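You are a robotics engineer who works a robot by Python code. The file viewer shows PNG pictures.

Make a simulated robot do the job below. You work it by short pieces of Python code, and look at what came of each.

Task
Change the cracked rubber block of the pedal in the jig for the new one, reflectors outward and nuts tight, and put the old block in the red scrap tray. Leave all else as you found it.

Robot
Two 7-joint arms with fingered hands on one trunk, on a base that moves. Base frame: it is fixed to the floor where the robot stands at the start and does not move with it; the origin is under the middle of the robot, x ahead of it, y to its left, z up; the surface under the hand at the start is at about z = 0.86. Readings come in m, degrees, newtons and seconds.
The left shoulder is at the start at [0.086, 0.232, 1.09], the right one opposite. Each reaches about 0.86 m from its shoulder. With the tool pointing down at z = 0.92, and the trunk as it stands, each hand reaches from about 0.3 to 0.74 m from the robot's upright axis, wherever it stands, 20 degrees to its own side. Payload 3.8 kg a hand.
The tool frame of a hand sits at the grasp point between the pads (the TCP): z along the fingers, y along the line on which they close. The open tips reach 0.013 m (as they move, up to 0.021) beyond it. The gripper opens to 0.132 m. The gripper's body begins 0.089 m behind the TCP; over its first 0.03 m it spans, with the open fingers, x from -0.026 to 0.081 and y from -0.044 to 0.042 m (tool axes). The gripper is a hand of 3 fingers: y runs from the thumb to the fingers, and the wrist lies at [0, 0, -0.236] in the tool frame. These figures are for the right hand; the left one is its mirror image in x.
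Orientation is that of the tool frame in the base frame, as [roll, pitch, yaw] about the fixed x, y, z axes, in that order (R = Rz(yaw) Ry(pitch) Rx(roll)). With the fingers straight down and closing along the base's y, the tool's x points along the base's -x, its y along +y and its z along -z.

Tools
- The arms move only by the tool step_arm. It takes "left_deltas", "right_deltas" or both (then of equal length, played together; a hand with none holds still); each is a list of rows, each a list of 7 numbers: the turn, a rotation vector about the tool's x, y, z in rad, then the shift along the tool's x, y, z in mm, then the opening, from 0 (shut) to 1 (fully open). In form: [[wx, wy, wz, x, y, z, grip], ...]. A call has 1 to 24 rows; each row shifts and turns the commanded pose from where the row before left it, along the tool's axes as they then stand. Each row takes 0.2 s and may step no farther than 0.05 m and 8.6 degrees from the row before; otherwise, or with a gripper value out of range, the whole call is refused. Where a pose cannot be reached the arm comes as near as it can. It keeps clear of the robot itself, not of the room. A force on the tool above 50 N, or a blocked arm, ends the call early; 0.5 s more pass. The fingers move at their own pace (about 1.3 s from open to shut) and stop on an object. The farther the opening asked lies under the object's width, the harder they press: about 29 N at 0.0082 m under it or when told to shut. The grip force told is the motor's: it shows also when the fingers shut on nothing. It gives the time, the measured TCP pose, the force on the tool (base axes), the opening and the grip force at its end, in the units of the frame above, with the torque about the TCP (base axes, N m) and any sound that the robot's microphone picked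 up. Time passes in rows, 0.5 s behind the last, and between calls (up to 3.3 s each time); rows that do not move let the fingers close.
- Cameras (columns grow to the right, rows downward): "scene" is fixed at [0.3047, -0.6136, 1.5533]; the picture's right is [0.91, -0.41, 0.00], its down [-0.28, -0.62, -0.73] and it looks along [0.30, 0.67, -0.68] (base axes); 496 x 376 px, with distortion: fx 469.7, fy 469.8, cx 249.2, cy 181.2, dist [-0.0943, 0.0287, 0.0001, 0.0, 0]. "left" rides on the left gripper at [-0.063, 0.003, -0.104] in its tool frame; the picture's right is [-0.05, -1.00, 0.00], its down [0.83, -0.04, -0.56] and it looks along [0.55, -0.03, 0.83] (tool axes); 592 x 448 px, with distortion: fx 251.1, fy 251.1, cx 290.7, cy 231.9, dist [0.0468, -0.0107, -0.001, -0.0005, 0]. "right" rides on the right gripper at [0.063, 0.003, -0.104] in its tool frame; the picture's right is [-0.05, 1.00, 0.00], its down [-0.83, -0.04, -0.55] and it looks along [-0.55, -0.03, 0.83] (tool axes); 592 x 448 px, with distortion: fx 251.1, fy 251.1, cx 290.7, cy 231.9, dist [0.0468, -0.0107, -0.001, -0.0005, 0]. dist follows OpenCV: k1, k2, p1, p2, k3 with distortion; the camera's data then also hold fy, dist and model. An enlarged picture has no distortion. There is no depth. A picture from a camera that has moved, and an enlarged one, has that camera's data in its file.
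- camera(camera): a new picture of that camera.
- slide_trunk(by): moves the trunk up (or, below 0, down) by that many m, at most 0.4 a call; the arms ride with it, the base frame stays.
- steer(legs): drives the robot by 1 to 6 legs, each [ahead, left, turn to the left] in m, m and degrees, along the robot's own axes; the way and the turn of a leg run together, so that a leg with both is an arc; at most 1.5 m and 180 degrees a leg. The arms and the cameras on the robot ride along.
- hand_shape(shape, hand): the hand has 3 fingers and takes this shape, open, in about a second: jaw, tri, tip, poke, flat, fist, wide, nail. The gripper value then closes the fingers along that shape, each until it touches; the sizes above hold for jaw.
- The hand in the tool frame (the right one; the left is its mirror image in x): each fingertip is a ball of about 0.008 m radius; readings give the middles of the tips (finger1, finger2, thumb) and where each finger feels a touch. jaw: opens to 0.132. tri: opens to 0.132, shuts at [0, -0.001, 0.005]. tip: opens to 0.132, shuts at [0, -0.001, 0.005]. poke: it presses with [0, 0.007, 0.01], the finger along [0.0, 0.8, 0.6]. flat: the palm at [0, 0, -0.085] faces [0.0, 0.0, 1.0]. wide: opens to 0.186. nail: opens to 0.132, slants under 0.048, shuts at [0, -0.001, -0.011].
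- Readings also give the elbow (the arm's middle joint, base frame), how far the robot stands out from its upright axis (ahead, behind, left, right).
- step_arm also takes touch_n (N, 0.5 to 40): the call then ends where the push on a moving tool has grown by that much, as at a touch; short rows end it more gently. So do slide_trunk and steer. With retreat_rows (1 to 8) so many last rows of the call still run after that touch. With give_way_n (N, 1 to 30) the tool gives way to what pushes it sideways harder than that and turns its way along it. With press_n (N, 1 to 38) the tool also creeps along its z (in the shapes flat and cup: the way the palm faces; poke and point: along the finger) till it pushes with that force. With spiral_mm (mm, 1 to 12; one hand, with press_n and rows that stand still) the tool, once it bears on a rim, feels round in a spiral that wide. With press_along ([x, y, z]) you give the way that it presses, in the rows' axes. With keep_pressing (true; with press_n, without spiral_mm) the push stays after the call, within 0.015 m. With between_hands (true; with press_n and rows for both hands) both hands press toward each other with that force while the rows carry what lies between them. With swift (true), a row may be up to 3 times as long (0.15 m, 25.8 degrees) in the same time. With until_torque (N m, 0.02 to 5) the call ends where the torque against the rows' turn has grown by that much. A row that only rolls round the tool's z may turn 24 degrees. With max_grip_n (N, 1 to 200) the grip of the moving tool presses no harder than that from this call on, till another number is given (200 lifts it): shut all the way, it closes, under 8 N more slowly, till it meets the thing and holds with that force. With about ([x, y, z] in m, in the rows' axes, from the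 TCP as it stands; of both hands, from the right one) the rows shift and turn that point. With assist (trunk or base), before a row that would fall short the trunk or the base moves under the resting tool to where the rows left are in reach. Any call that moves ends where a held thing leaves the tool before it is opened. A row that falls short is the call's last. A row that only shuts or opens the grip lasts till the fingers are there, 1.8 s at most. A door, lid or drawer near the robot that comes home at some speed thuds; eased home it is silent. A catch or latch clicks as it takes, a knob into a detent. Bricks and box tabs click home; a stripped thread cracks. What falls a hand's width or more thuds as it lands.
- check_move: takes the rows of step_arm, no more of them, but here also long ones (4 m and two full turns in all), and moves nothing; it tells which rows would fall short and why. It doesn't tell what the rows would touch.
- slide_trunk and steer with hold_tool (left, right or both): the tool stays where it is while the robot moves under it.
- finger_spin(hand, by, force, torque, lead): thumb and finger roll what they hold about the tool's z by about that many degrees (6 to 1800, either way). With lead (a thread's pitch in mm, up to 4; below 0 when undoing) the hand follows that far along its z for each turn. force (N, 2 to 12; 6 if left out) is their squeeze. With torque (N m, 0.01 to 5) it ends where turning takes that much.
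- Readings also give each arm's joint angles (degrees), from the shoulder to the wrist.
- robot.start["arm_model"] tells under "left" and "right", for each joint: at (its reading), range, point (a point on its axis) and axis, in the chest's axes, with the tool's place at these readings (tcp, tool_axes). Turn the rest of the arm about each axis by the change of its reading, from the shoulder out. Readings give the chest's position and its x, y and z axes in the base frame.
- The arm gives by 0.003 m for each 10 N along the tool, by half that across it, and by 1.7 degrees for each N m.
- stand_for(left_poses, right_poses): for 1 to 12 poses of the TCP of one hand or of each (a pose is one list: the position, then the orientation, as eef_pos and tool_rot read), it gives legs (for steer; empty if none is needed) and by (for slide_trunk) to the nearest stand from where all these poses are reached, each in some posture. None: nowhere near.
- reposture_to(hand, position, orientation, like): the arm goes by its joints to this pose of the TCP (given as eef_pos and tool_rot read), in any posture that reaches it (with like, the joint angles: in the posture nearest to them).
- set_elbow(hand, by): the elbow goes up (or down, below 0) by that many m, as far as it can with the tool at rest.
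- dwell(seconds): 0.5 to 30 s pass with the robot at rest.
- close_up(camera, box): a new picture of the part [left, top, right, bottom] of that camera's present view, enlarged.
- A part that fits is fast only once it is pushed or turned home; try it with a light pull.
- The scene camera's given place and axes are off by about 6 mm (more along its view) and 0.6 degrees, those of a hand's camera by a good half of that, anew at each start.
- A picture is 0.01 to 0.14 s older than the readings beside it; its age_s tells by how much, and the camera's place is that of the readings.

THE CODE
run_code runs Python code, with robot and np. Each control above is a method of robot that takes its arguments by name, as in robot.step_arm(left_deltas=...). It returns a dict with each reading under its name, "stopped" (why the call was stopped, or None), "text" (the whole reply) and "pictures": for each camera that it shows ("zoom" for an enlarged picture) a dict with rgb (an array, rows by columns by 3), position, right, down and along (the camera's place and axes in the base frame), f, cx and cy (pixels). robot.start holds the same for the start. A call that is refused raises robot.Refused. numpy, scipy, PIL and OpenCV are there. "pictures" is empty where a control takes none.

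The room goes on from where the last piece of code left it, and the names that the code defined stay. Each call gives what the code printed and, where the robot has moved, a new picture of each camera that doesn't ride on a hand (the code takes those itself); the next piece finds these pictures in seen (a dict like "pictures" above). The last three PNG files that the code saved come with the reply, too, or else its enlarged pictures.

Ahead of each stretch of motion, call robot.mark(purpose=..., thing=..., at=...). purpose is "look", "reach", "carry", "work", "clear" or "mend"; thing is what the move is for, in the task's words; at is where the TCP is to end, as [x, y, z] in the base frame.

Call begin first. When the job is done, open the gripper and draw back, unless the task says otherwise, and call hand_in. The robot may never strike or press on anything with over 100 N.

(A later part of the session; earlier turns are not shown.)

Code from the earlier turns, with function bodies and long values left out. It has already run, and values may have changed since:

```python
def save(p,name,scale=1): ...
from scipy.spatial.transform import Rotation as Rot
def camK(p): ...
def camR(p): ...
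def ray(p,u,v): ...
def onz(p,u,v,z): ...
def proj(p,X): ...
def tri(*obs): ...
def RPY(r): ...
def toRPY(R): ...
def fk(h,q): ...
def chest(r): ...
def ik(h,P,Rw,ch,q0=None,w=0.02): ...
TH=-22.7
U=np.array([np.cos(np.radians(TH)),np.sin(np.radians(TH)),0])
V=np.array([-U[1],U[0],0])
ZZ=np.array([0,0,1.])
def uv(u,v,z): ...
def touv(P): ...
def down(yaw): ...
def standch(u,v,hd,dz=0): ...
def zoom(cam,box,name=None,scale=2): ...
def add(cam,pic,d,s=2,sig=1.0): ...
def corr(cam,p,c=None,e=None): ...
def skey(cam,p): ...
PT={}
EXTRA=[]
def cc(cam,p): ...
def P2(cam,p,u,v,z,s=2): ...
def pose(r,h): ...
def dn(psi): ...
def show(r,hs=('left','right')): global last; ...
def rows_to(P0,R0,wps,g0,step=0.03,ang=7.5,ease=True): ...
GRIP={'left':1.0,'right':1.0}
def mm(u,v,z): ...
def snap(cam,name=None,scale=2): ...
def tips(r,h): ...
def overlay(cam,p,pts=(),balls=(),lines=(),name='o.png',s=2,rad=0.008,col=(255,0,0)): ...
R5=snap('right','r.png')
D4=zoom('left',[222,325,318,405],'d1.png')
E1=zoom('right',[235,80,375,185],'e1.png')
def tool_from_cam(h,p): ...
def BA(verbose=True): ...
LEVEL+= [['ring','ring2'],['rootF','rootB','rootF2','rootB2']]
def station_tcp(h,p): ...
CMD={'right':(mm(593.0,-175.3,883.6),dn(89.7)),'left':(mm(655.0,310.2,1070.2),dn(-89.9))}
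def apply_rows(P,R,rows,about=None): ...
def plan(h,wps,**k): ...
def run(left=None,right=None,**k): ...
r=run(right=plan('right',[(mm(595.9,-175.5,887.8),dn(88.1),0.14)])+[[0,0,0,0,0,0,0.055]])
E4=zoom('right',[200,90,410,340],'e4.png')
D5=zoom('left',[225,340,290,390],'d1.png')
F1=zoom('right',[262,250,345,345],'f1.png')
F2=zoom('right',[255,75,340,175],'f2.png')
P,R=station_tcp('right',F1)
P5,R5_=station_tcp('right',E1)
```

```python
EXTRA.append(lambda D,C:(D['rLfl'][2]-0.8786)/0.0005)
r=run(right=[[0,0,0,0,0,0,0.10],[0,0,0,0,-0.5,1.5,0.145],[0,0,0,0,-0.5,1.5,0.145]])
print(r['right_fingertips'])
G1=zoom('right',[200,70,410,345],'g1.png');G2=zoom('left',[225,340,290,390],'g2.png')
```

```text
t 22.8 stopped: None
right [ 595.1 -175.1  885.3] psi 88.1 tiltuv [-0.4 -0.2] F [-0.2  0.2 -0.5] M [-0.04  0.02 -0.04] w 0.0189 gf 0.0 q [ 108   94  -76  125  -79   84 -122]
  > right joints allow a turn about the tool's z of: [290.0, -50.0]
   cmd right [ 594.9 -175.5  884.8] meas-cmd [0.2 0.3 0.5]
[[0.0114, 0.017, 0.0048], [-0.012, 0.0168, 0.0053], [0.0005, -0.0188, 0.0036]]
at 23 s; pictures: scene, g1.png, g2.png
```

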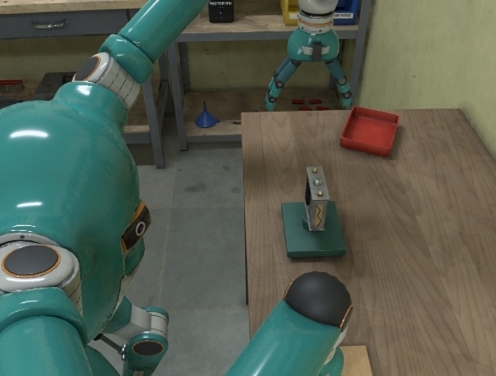

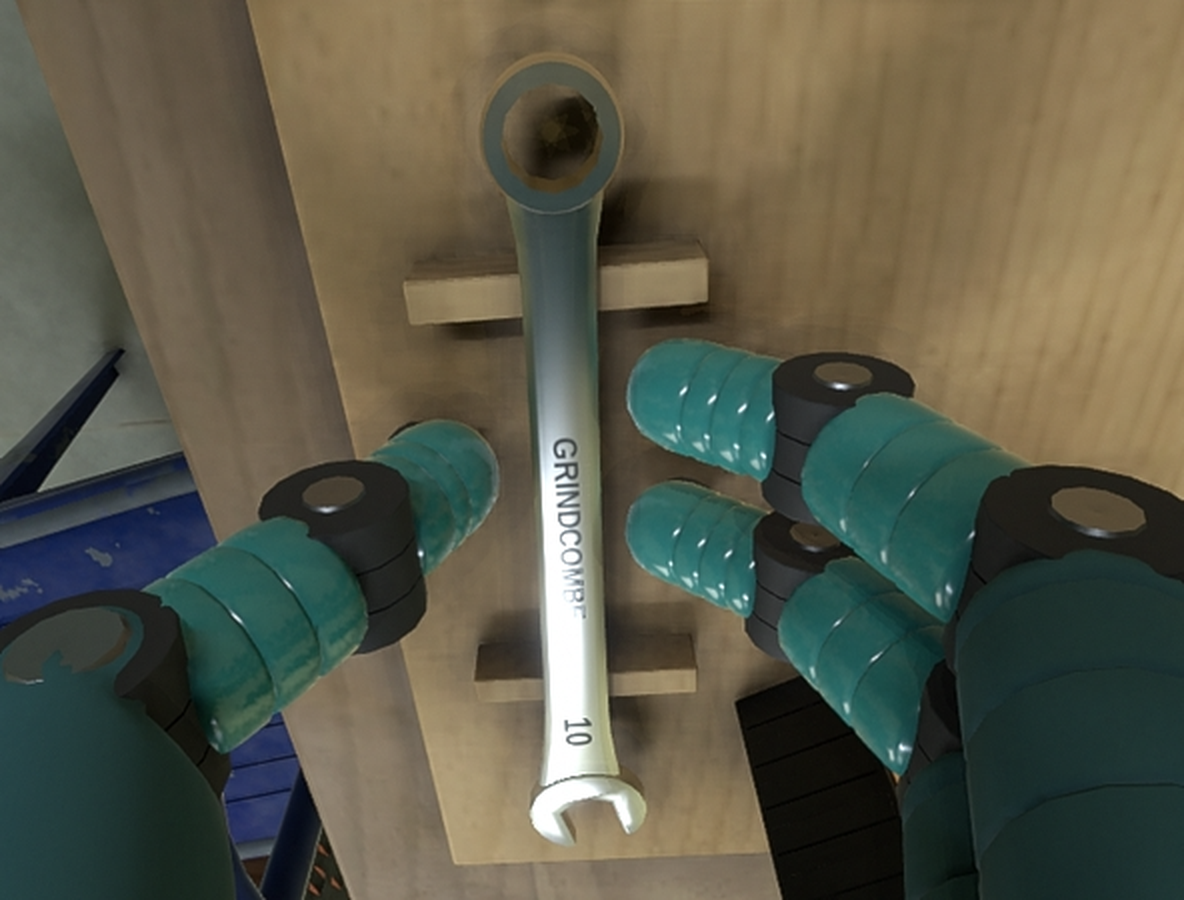

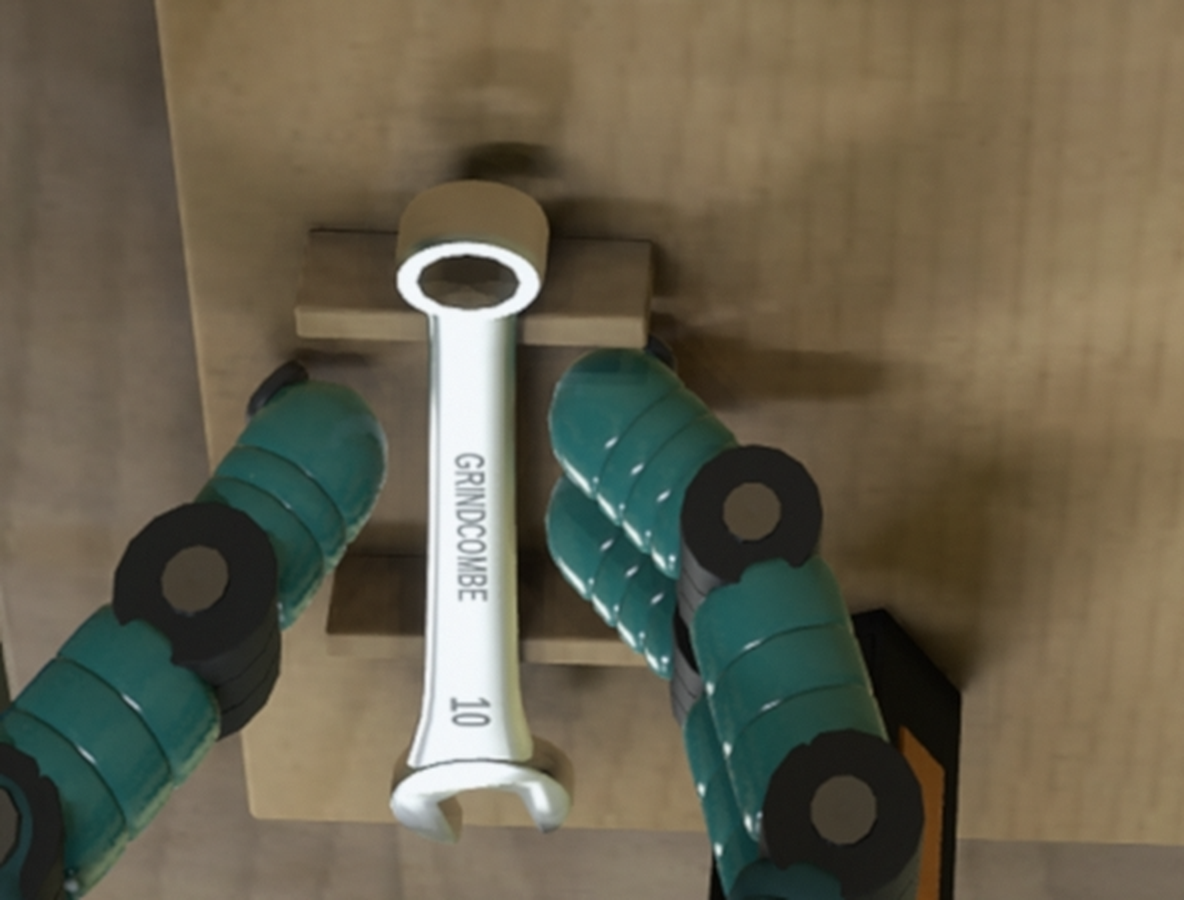

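```python
r=run(right=[[0,0,0,0,0.5,0,0.145],[0,0,0,0,0,0,0.0]],max_grip_n=4)
print(r['right_fingertips'])
G3=zoom('right',[200,70,410,345],'g1.png');G4=zoom('left',[225,340,290,390],'g2.png')
```

```text
t 24.2 stopped: None
right [ 595.1 -175.2  885.3] psi 88.1 tiltuv [-0.4 -0.2] F [ 0.4  0.5 -0.9] M [-0.02  0.01  0.04] w 0.0067 gf 4.2 q [ 108   94  -76  125  -79   84 -122]
  > right_touch: [[0.0122, 0.0054, 0.0053], [-0.0103, 0.0065, 0.0055], [0.0003, -0.0059, 0.0045]]
  > right joints allow a turn about the tool's z of: [290.0, -50.0]
   cmd right [ 595.4 -175.5  884.8] meas-cmd [-0.3  0.3  0.5]
[[0.0122, 0.0117, 0.0057], [-0.0118, 0.0118, 0.0045], [0.0, -0.012, 0.0039]]
at 24 s; pictures: scene, g1.png, g2.png
```

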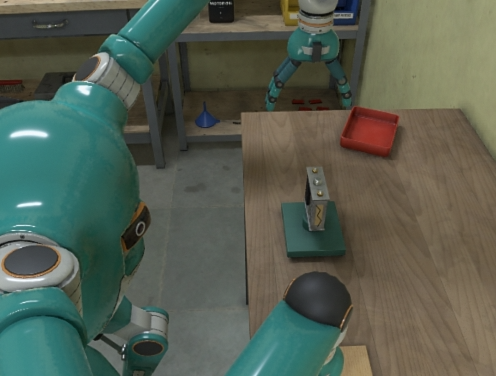

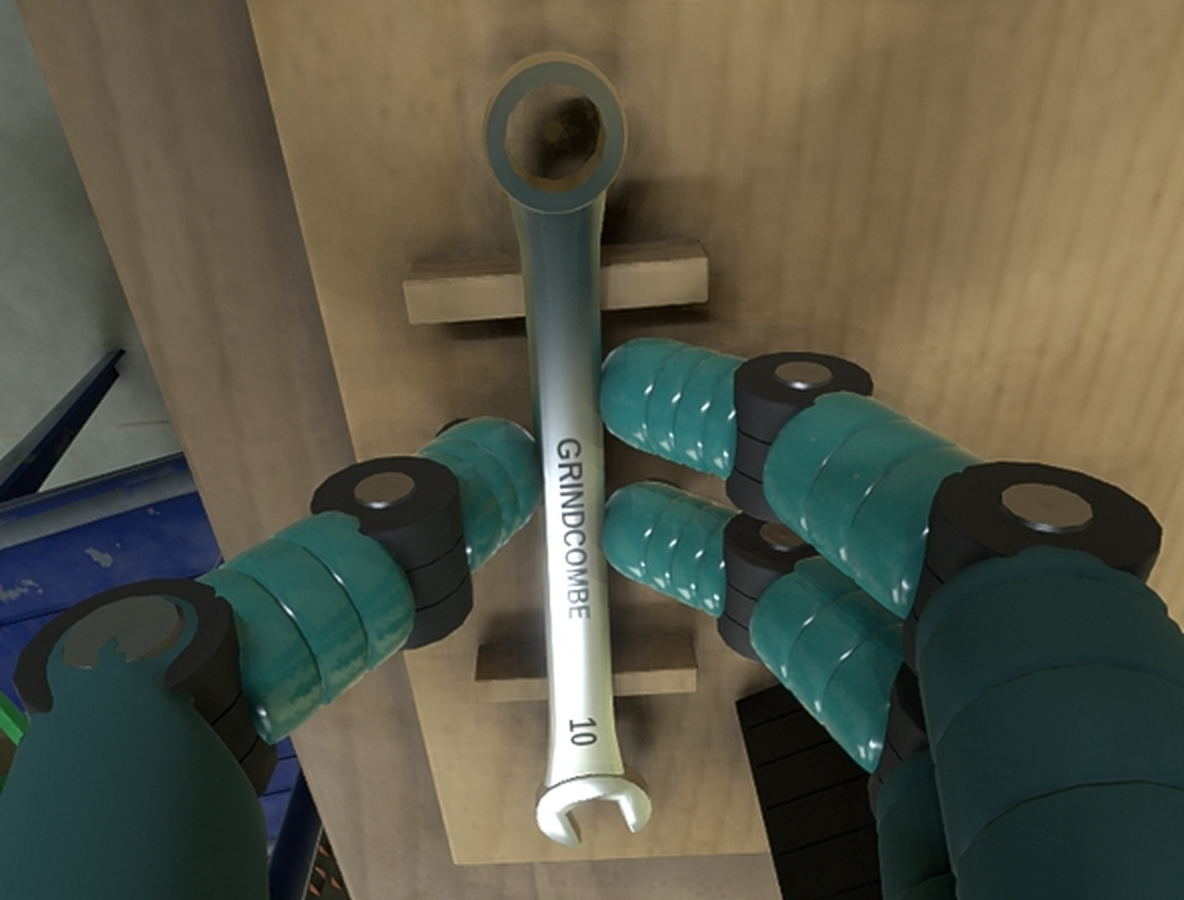

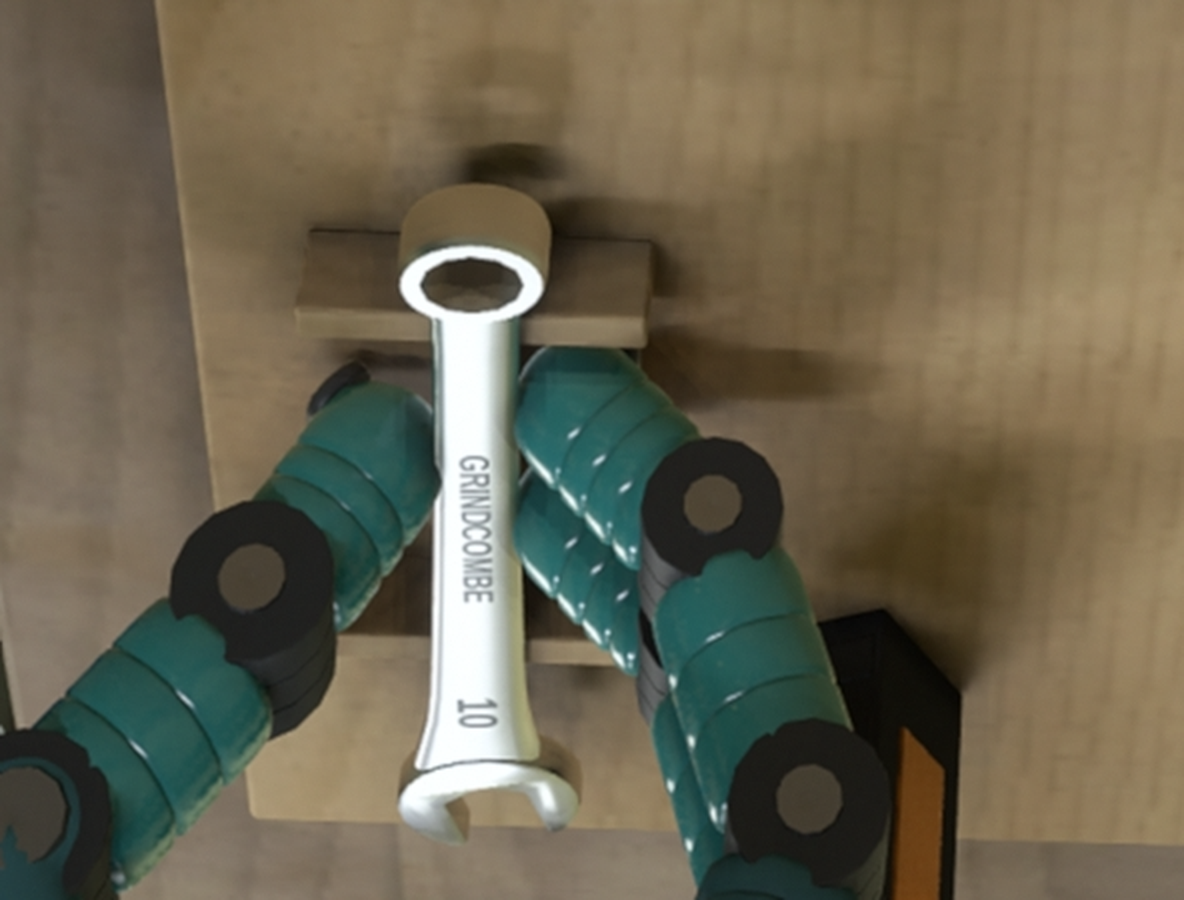

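```python
for f in (10,16):
    r=run(right=[[0,0,0,0,0,0,0.0]],max_grip_n=f)
    print(r['right_fingertips'])
    t=np.array(r['right_fingertips'])
    if abs(t[2,2]-t[:2,2].mean()+0.001)>0.002 or t[:2,1].mean()-t[2,1]<0.0205: break
G3=zoom('right',[200,70,410,345],'g1.png');G4=zoom('left',[225,340,290,390],'g2.png')
```

```text
t 24.7 stopped: None
right [ 595.1 -175.2  885.3] psi 88.1 tiltuv [-0.4 -0.2] F [-0.1  0.2  0. ] M [ 0.01 -0.01 -0.01] w 0.0056 gf 9.7 q [ 108   94  -76  125  -79   84 -122]
  > left_mean force: [0.42, 0.3, -0.09]
  > right_mean force: [-0.11, -0.2, 0.27]
  > right_touch: [[0.0119, 0.0058, 0.0046], [-0.0114, 0.0056, 0.0046], [-0.0001, -0.0044, 0.0048]]
  > right joints allow a turn about the tool's z of: [290.0, -50.0]
   cmd right [ 595.4 -175.5  884.8] meas-cmd [-0.3  0.3  0.5]
[[0.0122, 0.0117, 0.0057], [-0.0118, 0.0118, 0.0045], [0.0, -0.012, 0.0039]]
t 25.3 stopped: None
right [ 595.2 -175.2  885.3] psi 88.1 tiltuv [-0.4 -0.2] F [ 0.7 -0.3  0.3] M [ 0.02 -0.01  0.03] w 0.0061 gf 16.2 q [ 108   94  -76  125  -79   84 -122]
  > left_mean force: [0.2, -0.24, -0.18]
  > right_mean force: [-0.06, 0.16, -0.12]
  > right_touch: [[0.0127, 0.0057, 0.0053], [-0.011, 0.0054, 0.0052], [0.0004, -0.0045, 0.0032]]
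  > right joints allow a turn about the tool's z of: [290.0, -50.0]
   cmd right [ 595.4 -175.5  884.8] meas-cmd [-0.2  0.3  0.5]
[[0.0119, 0.0118, 0.0044], [-0.0113, 0.0119, 0.0047], [0.0002, -0.011, 0.0036]]
at 25 s; pictures: scene, g1.png, g2.png
```

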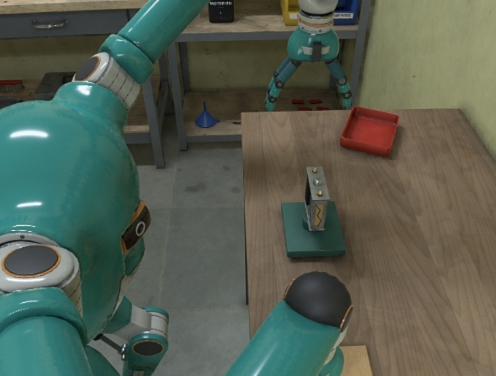

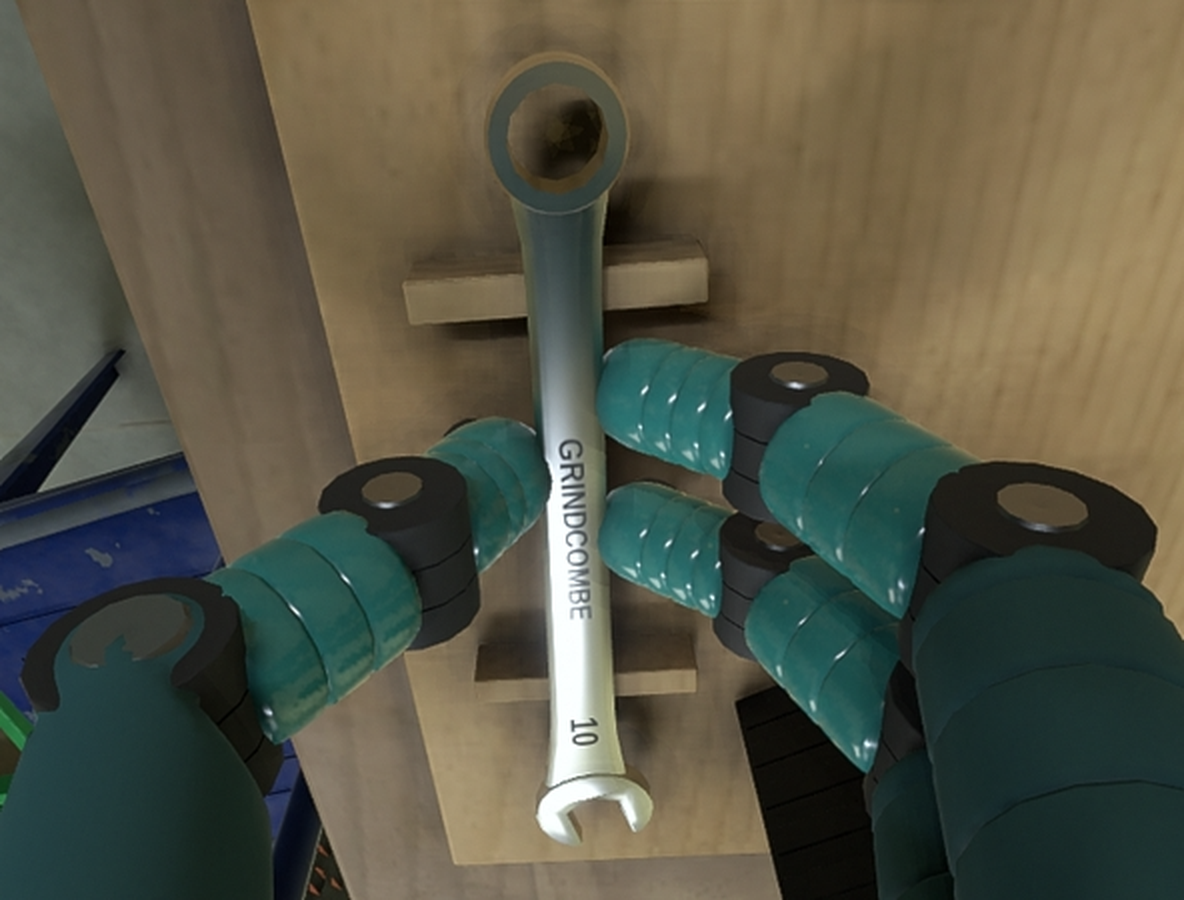

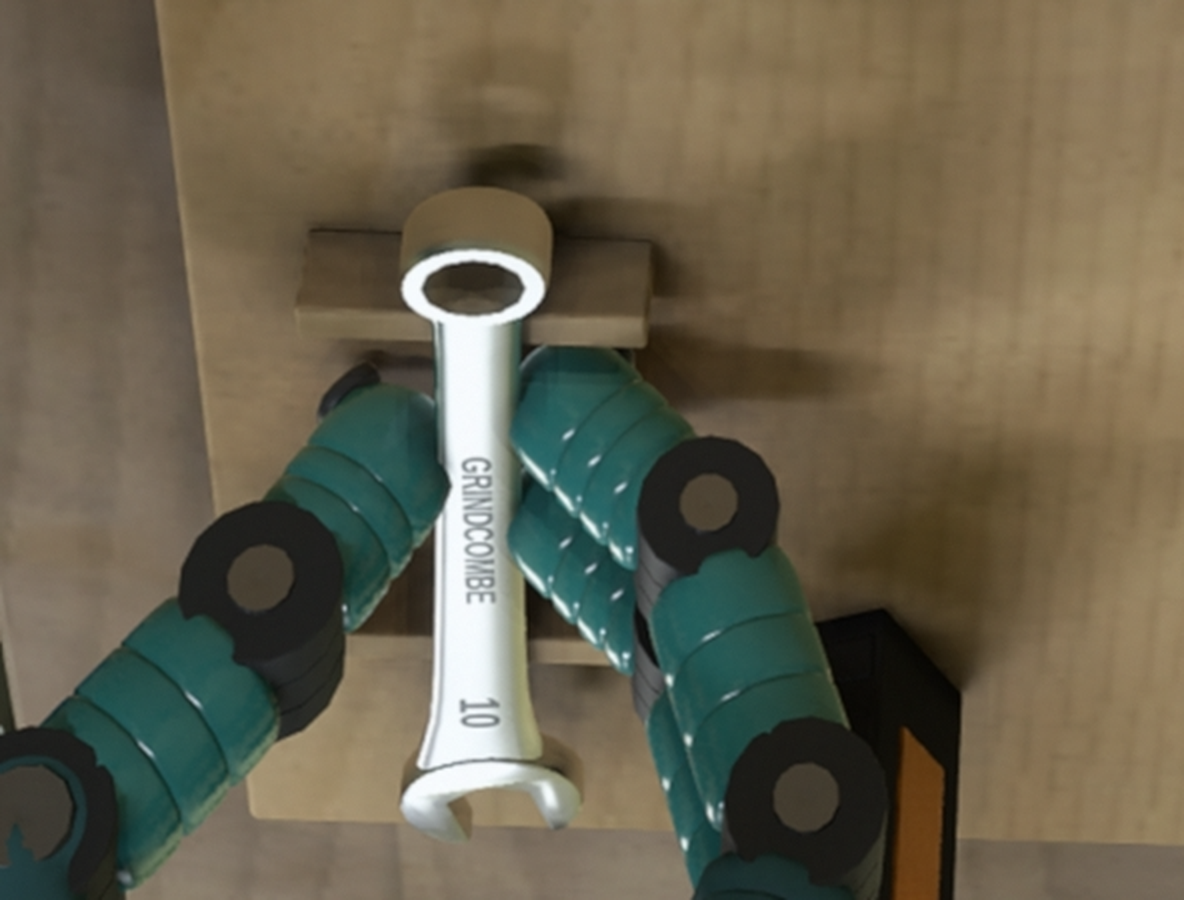

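```python
r=run(right=[[0,0,0,0,0,0,0.0]]*4,max_grip_n=24)
print(r['right_fingertips'])
G5=zoom('right',[200,70,410,345],'g1.png');G6=zoom('left',[225,340,290,390],'g2.png')
```

```text
t 26.2 stopped: None
right [ 595.2 -175.2  885.3] psi 88.1 tiltuv [-0.4 -0.2] F [ 0.  -0.1 -0.1] M [-0.02  0.01  0.03] w 0.006 gf 24.2 q [ 108   94  -76  125  -79   84 -122]
  > left_mean force: [0.33, 0.12, -0.02]
  > right_mean force: [-0.13, -0.01, -0.01]
  > right_touch: [[0.0112, 0.0067, 0.0047], [-0.0112, 0.005, 0.0045], [0.0005, -0.005, 0.0039]]
  > right joints allow a turn about the tool's z of: [290.0, -50.0]
   cmd right [ 595.4 -175.5  884.8] meas-cmd [-0.2  0.3  0.5]
[[0.0121, 0.0109, 0.0049], [-0.0113, 0.0119, 0.0047], [0.0002, -0.011, 0.0036]]
at 26 s; pictures: scene, g1.png, g2.png
```

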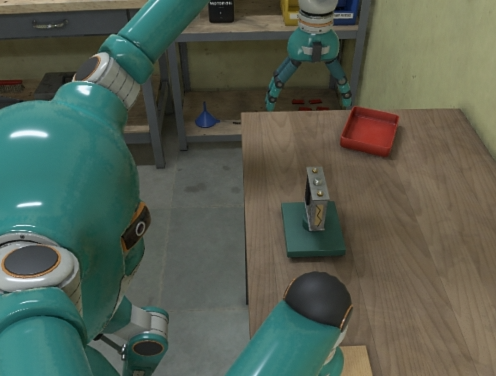

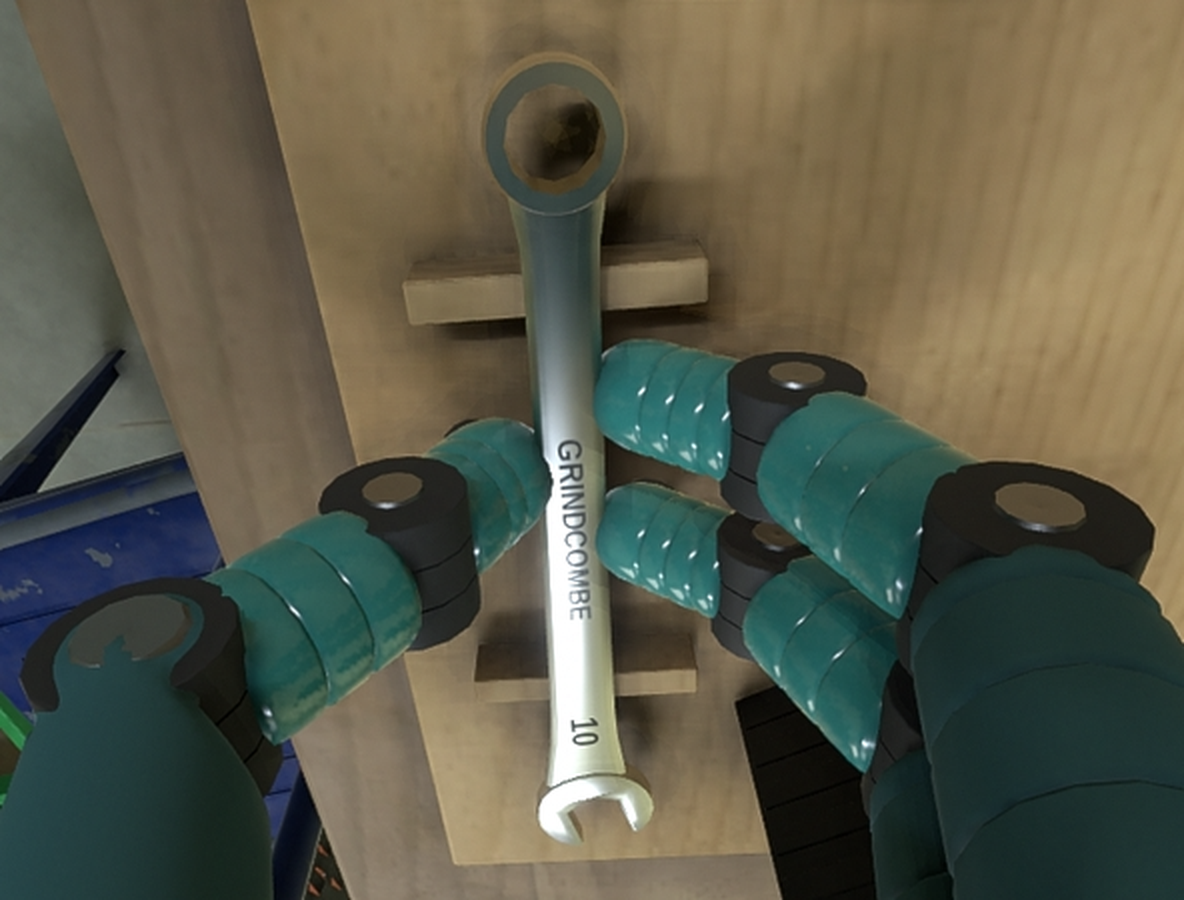

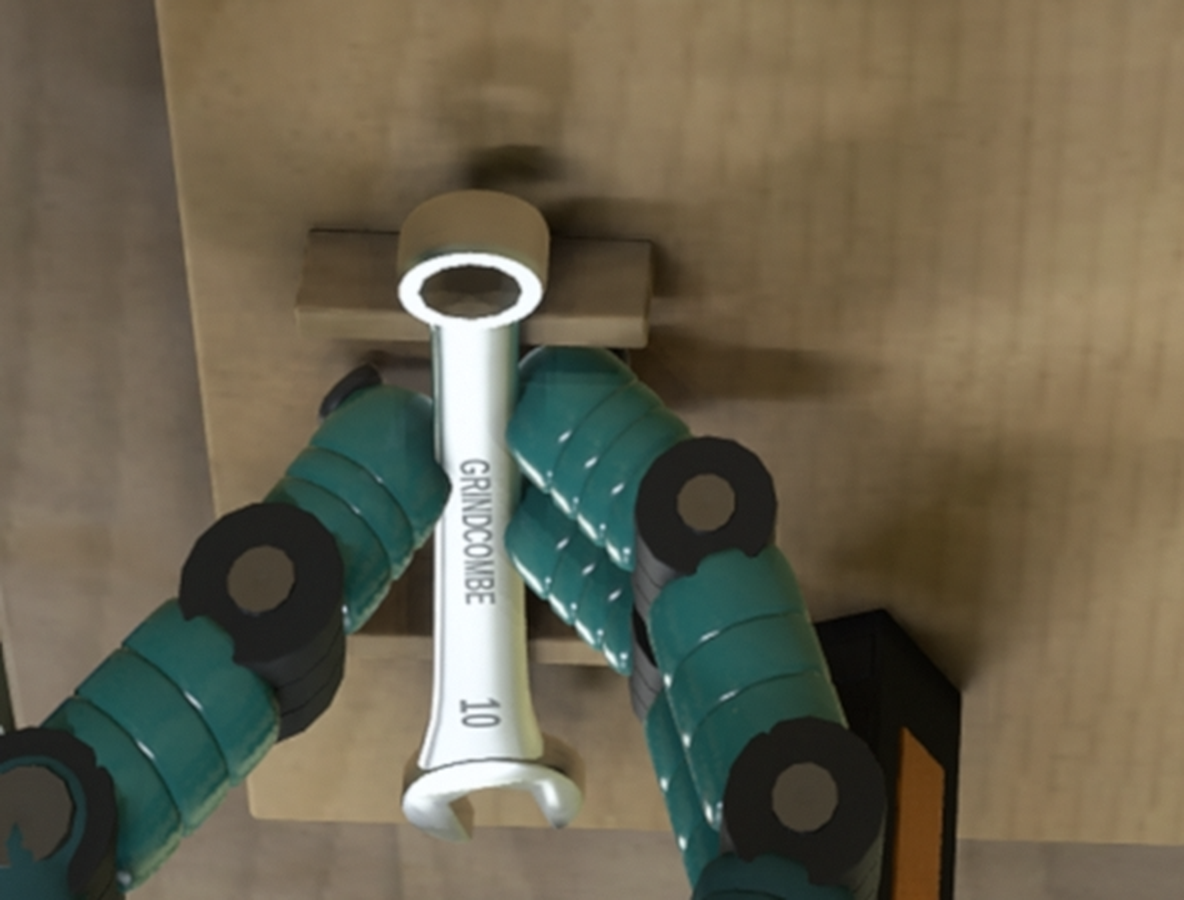

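```python
from scipy.interpolate import PchipInterpolator
def psi_of(R): return (toRPY(R)[2]-TH+180)%360-180
def smooth(h,wps,vmax=0.035,amax=7.5,n=None,start=None):
    """wps: (u,v,z,psi,grip[,R]) in table frame mm/deg; smooth eased path from the commanded pose"""
    P0,R0=CMD[h] if start is None else start;ps0=psi_of(R0)
    ps0+=360*round((wps[0][3]-ps0)/360)
    tilt=lambda R,ps:Rot.from_matrix(dn(ps).T@R).as_rotvec()
    K=[np.r_[touv(P0)*1000,ps0,GRIP[h],tilt(R0,ps0)]]+[np.r_[w[:5],tilt(w[5],w[3]) if len(w)>5 else np.zeros(3)] for w in wps];K=np.array(K,float)
    d=np.maximum.reduce([np.linalg.norm(np.diff(K[:,:3],axis=0),axis=1)/(vmax*1000),np.hypot(np.abs(np.diff(K[:,3])),np.degrees(np.linalg.norm(np.diff(K[:,5:],axis=0),axis=1)))/amax,np.full(len(K)-1,1e-3)])
    s=np.r_[0,np.cumsum(d)];f=PchipInterpolator(s,K)
    N=n or max(2,int(np.ceil(s[-1]*1.25))+1)
    while True:
        t=np.linspace(0,1,N+1)[1:];a=0.2
        e=np.where(t<a,t*t/(2*a),np.where(t>1-a,1-a-(1-t)**2/(2*a),t-a/2))/(1-a)
        out=[];Pc,Rc=P0,R0
        for k in f(e*s[-1]):
            P=mm(*k[:3]);R=dn(k[3])@Rot.from_rotvec(k[5:]).as_matrix()
            out.append([float(x) for x in np.r_[Rot.from_matrix(Rc.T@R).as_rotvec(),Rc.T@(P-Pc)*1000,np.clip(k[4],0,1)]]);Pc,Rc=P,R
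        o=np.array(out)
        if np.linalg.norm(o[:,3:6],axis=1).max()<49 and np.degrees(np.linalg.norm(o[:,:3],axis=1)).max()<8.5: return out
        N+=1
rr=smooth('right',[(596,-174,912,88,0),(650,-85,995,52,0),(738,65,1020,0,0),(750.8,119.5,1005,-10.7,0)])
print(len(rr),robot.check_move(right_deltas=rr)['text'])
robot.mark(purpose='carry',thing='spanner',at=list(mm(750.8,119.5,1005)))
r=run(right=rr)
print(r['right_fingertips'])
H0=snap('right','r.png');H1=zoom('left',[250,255,390,350],'h1.png')
```

```text
21 every row is in reach
right fingertips at the last pose, as now bent (base frame): [[0.743, -0.195, 0.999], [0.723, -0.182, 0.999], [0.745, -0.17, 1.0]]
t 30.9 stopped: None
right [ 749.7  118.6 1003.9] psi -10.9 tiltuv [-0.3 -0.3] F [ 0.4 -0.6 -0.7] M [0.01 0.01 0.04] w 0.006 gf 24.0 q [135  33 -82  61 -71  97 -22]
  > right_touch: [[0.0114, 0.0058, 0.0054], [-0.0112, 0.0061, 0.005], [-0.0006, -0.0054, 0.004]]
  > right joints allow a turn about the tool's z of: [200.0, -150.0]
   cmd right [ 750.8  119.5 1005. ] meas-cmd [-1.1 -0.9 -1.1]
[[0.0121, 0.0109, 0.0049], [-0.0113, 0.0119, 0.0047], [0.0002, -0.011, 0.0036]]
at 31 s; pictures: scene, r.png, h1.png
```

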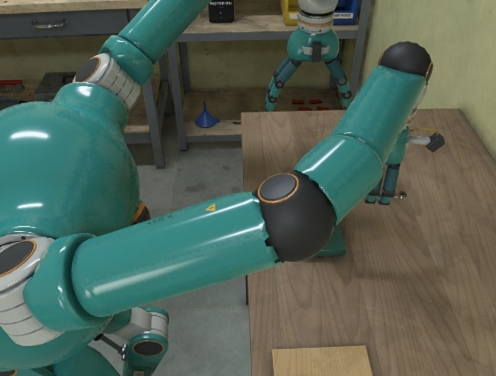

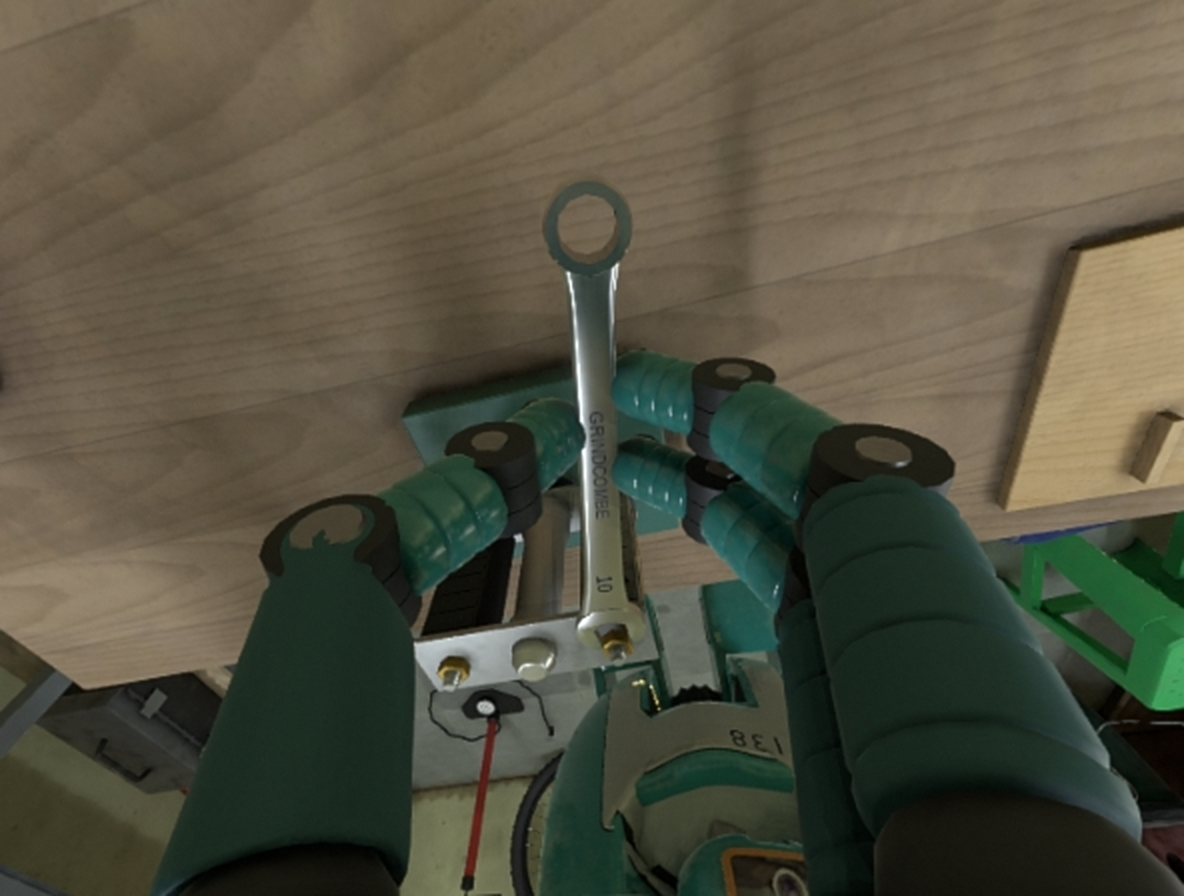

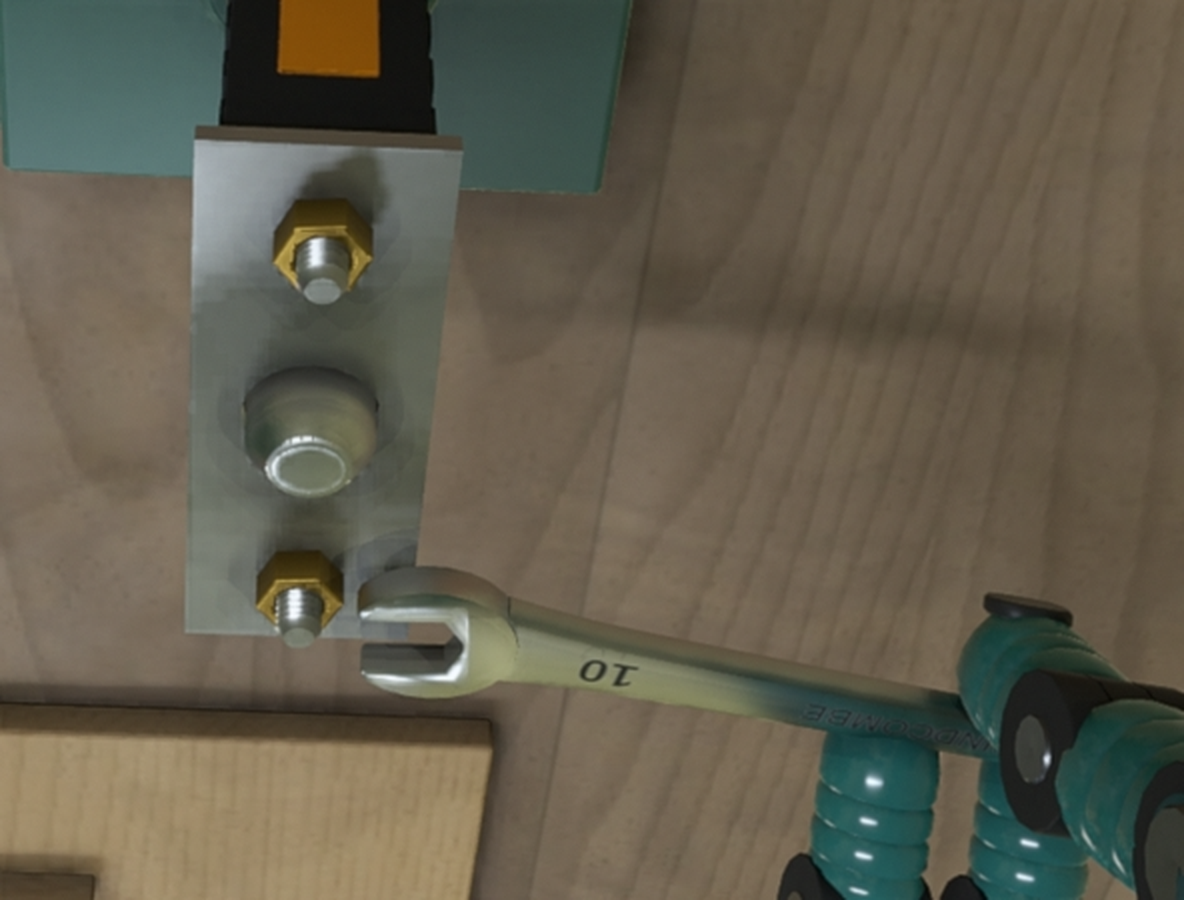

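```python
H2=zoom('right',[272,292,342,345],'h2.png')
H3=zoom('left',[262,300,328,350],'h3.png')
H4=zoom('right',[200,290,335,355],'h4.png')
print(touv(tool_from_cam('right',H0)[0]),touv(tool_from_cam('right',H2)[0]))
```

```text
[0.7496 0.1192 1.0043] [0.7496 0.1192 1.0043]
at 31 s; pictures: h2.png, h3.png, h4.png
```

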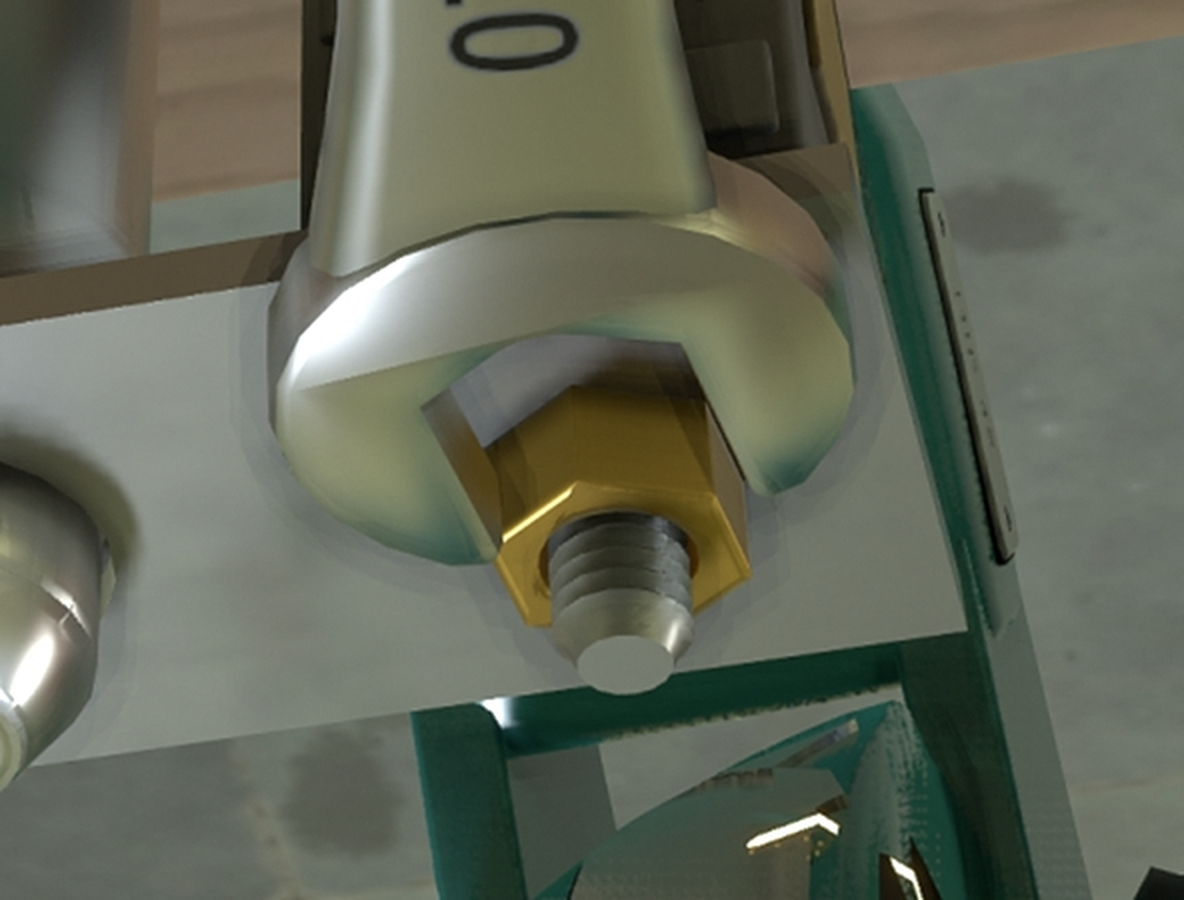

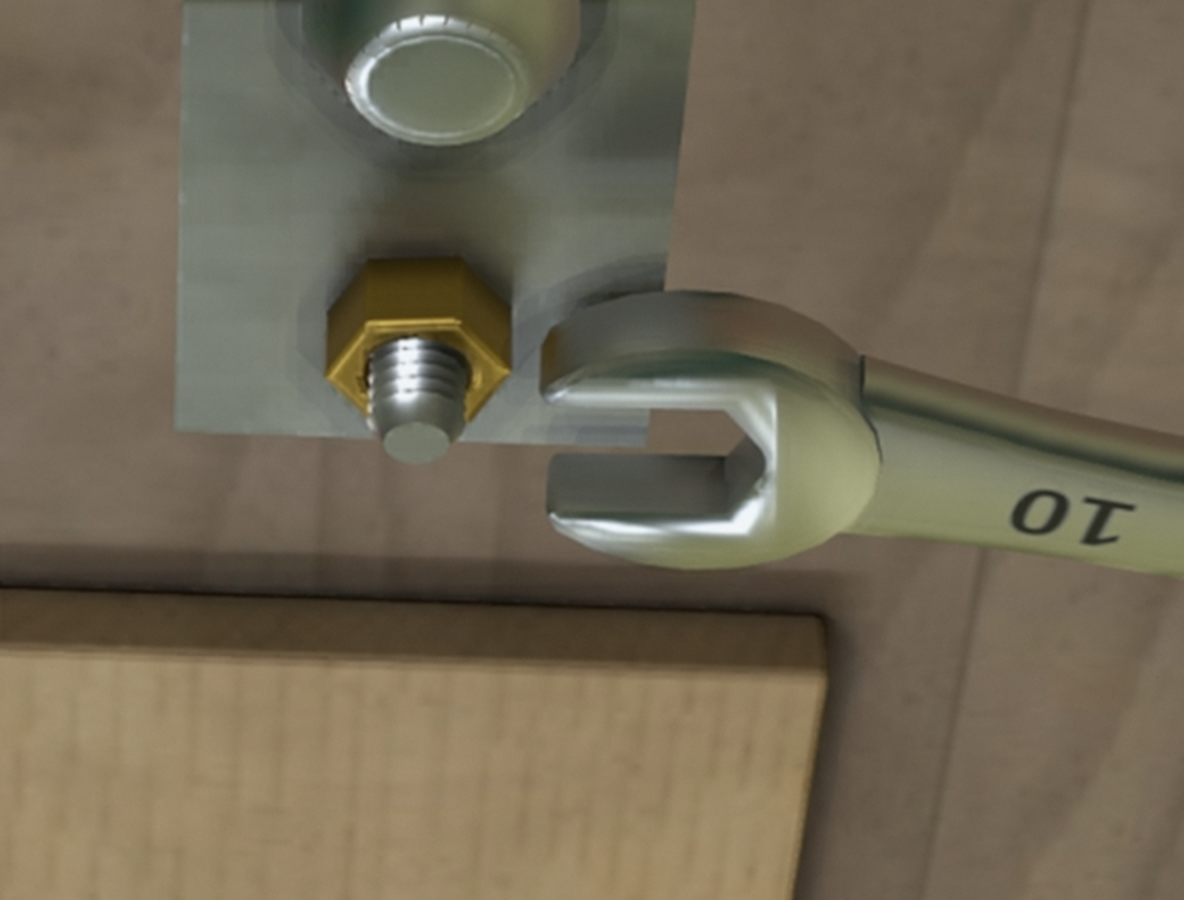

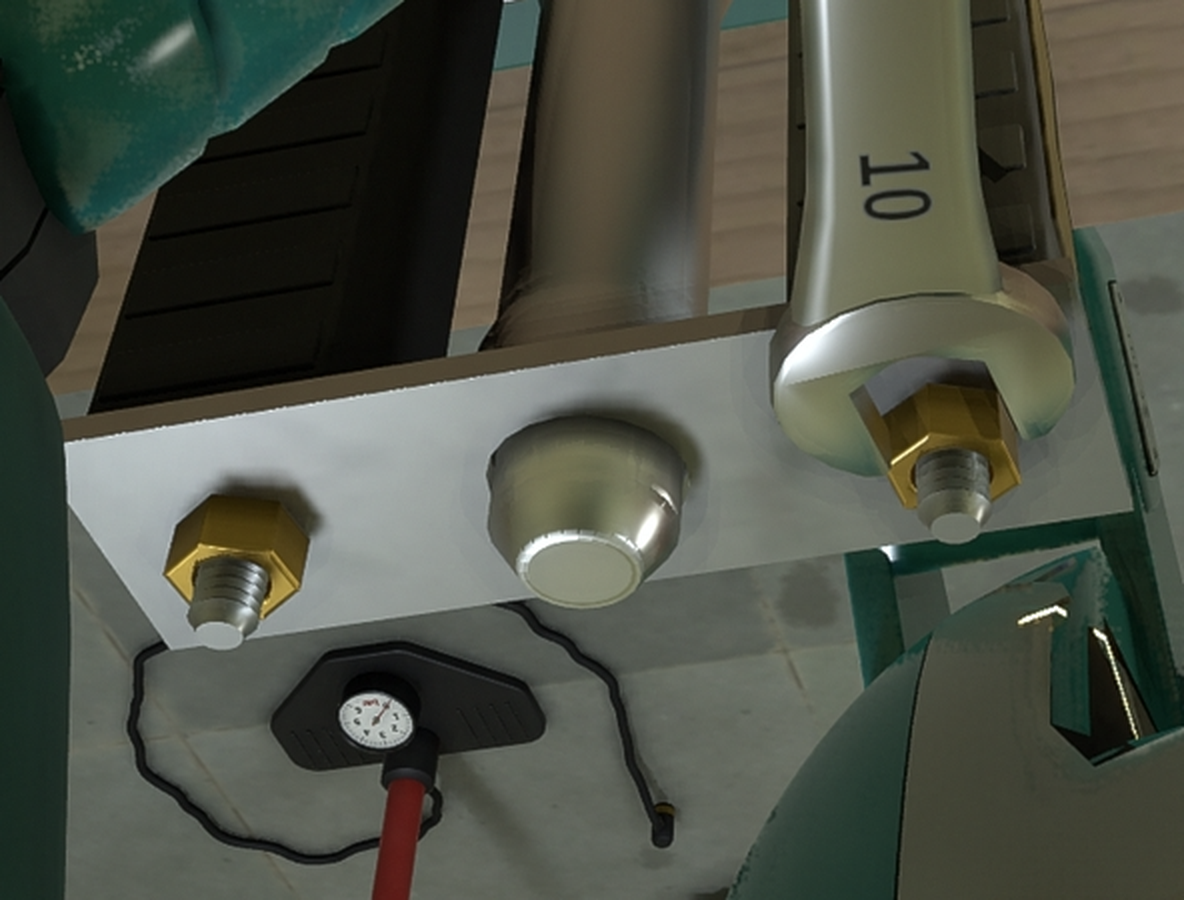

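```python
add('right',H2,dict(sA=(626,664),pFR=(968,631),jF=(422,408),jB=(683,343),a0=(576,483),a1=(496,545),a5=(716,492),a4=(751,574)),sig=1.5)
add('right',H4,dict(sA=(957,528),sB=(219,635),dome=(579,571),pFL=(168,649),pFR=(1135,513)))
add('left',H3,dict(sA=(416,442),pFR=(175,431),pBR=(646,446),dome=(442,86),jF=(724,411),jB=(730,515),a0=(512,370),a1=(459,319),a2=(366,320),a3=(328,372)),sig=1.5)
add('left',H1,dict(sA=(298,635),sB=(322,291),pFL=(194,139),pBL=(463,150),pFR=(185,632)))
LEVEL.append(['a0','a1','a2','a3','a4','a5'])
PT.update({k:mm(657,133,995) for k in ['a0','a1','a2','a3','a4','a5']})
BA(['sA','sB','pFR','pBL','jF','jB','a0','a1','a2','a3','a4','a5','rLfl','bFL'])
P,R=station_tcp('right',H2);print('tcp',touv(P)*1000,psi_of(R))
for n in ('jF','jB'): print(n,R.T@(PT[n]-P)*1000)
zt=PT['jF'][2]/2+PT['jB'][2]/2
print('ring',R.T@(onz(cc('right',H0),587/2,228/2,zt+0.0025)-P)*1000)
for n,(u,v) in dict(f1=(724,411),f2=(565,406),b1=(730,515),b2=(565,514)).items(): print(n,P2('left',H3,u,v,zt))
for n,(u,v) in dict(f1=(422,408),f2=(492,541),b1=(683,343),b2=(748,480)).items(): print(n,P2('right',H2,u,v,zt))
```

```text
rms 0.42 []
left [-0.5  1.5  6.1] [-0.49  0.07  0.12] +- [0.7 0.7 0.8] [0.07 0.07 0.07]
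right [-2.5  0.8  2.2] [-0.12 -0.38 -0.  ] +- [0.5 0.6 0.6] [0.09 0.09 0.09]
scene [-2.3  0.5 -7.1] [0.63 0.01 0.65] +- [3.  3.3 1.6] [0.22 0.2  0.13]
a0 [662.9 133.7 995.4] [0.4 0.4 0.7]
a1 [659.4 137.9 995.2] [0.4 0.4 0.7]
a2 [653.9 137.9 995.3] [0.5 0.6 0.7]
a3 [651.7 132.8 995.3] [0.5 0.6 0.7]
a4 [655.  127.9 995.3] [0.6 0.5 0.7]
a5 [660.8 128.3 995.3] [0.5 0.5 0.7]
bFL [560.2 -88.9 868.7] [0.4 0.4 0.6]
jB [ 676.6  126.8 1000.2] [0.4 0.4 0.7]
jF [ 675.5  137.4 1000.5] [0.4 0.4 0.7]
pBL [672.5 208.2 990.5] [0.5 0.5 0.7]
pFR [642.2 120.1 990.6] [0.4 0.4 0.7]
rLfl [ 574.7 -146.7  878.7] [0.4 0.4 0.5]
sA [ 657.2  133.1 1000.1] [0.4 0.4 0.7]
sB [ 657.4  195.3 1000. ] [0.4 0.5 0.7]
tcp [ 749.864   119.4507 1004.1335] -10.956189047740907
jF [-76.3999  -3.4533   3.9628]
jB [-73.2934   6.6589   4.2009]
ring [44.8991  0.119   1.1143]
f1 [ 675.4935  137.1538 1000.3451]
f2 [ 665.9512  137.1402 1000.3451]
b1 [ 676.6315  127.0644 1000.3451]
b2 [ 666.545   126.6446 1000.3451]
f1 [ 675.3689  137.3961 1000.3451]
f2 [ 666.6603  136.5846 1000.3451]
b1 [ 676.7472  126.8104 1000.3451]
b2 [ 667.9989  125.9562 1000.3451]
at 31 s; pictures: none, as the robot has not moved
```

```python
def rel(h,du=0,dv=0,dz=0,n=1,grip=None,R=None):
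    R=CMD[h][1] if R is None else R
    d=R.T@(du*U+dv*V+dz*ZZ)/n
    return [[0,0,0,*map(float,d),GRIP[h] if grip is None else grip] for _ in range(n)]
def dirv(a): return np.array([np.cos(np.radians(a)),np.sin(np.radians(a))])
robot.mark(purpose='work',thing='spanner onto the nut',at=list(mm(735,120.7,1000.6)))
e=dirv(185)
r=run(right=rel('right',0,2.6,-4.4,2)+rel('right',*(e*3.5),0,1),touch_n=4)
I1=zoom('right',[272,292,342,345],'h2.png')
I2=zoom('left',[262,300,328,350],'h3.png')
```

```text
t 32.0 stopped: None
right [ 747.3  122.7 1000.2] psi -10.8 tiltuv [-0.2 -0.2] F [-0.4  0.3  0.2] M [-0.01 -0.    0.03] w 0.006 gf 23.6 q [134  33 -82  62 -71  97 -21]
  > right_touch: [[0.0126, 0.006, 0.0045], [-0.0108, 0.0055, 0.0045], [0.0002, -0.0054, 0.0033]]
  > right joints allow a turn about the tool's z of: [200.0, -150.0]
   cmd right [ 747.3  121.8 1000.6] meas-cmd [ 0.   0.9 -0.4]
at 32 s; pictures: scene, h2.png, h3.png
```

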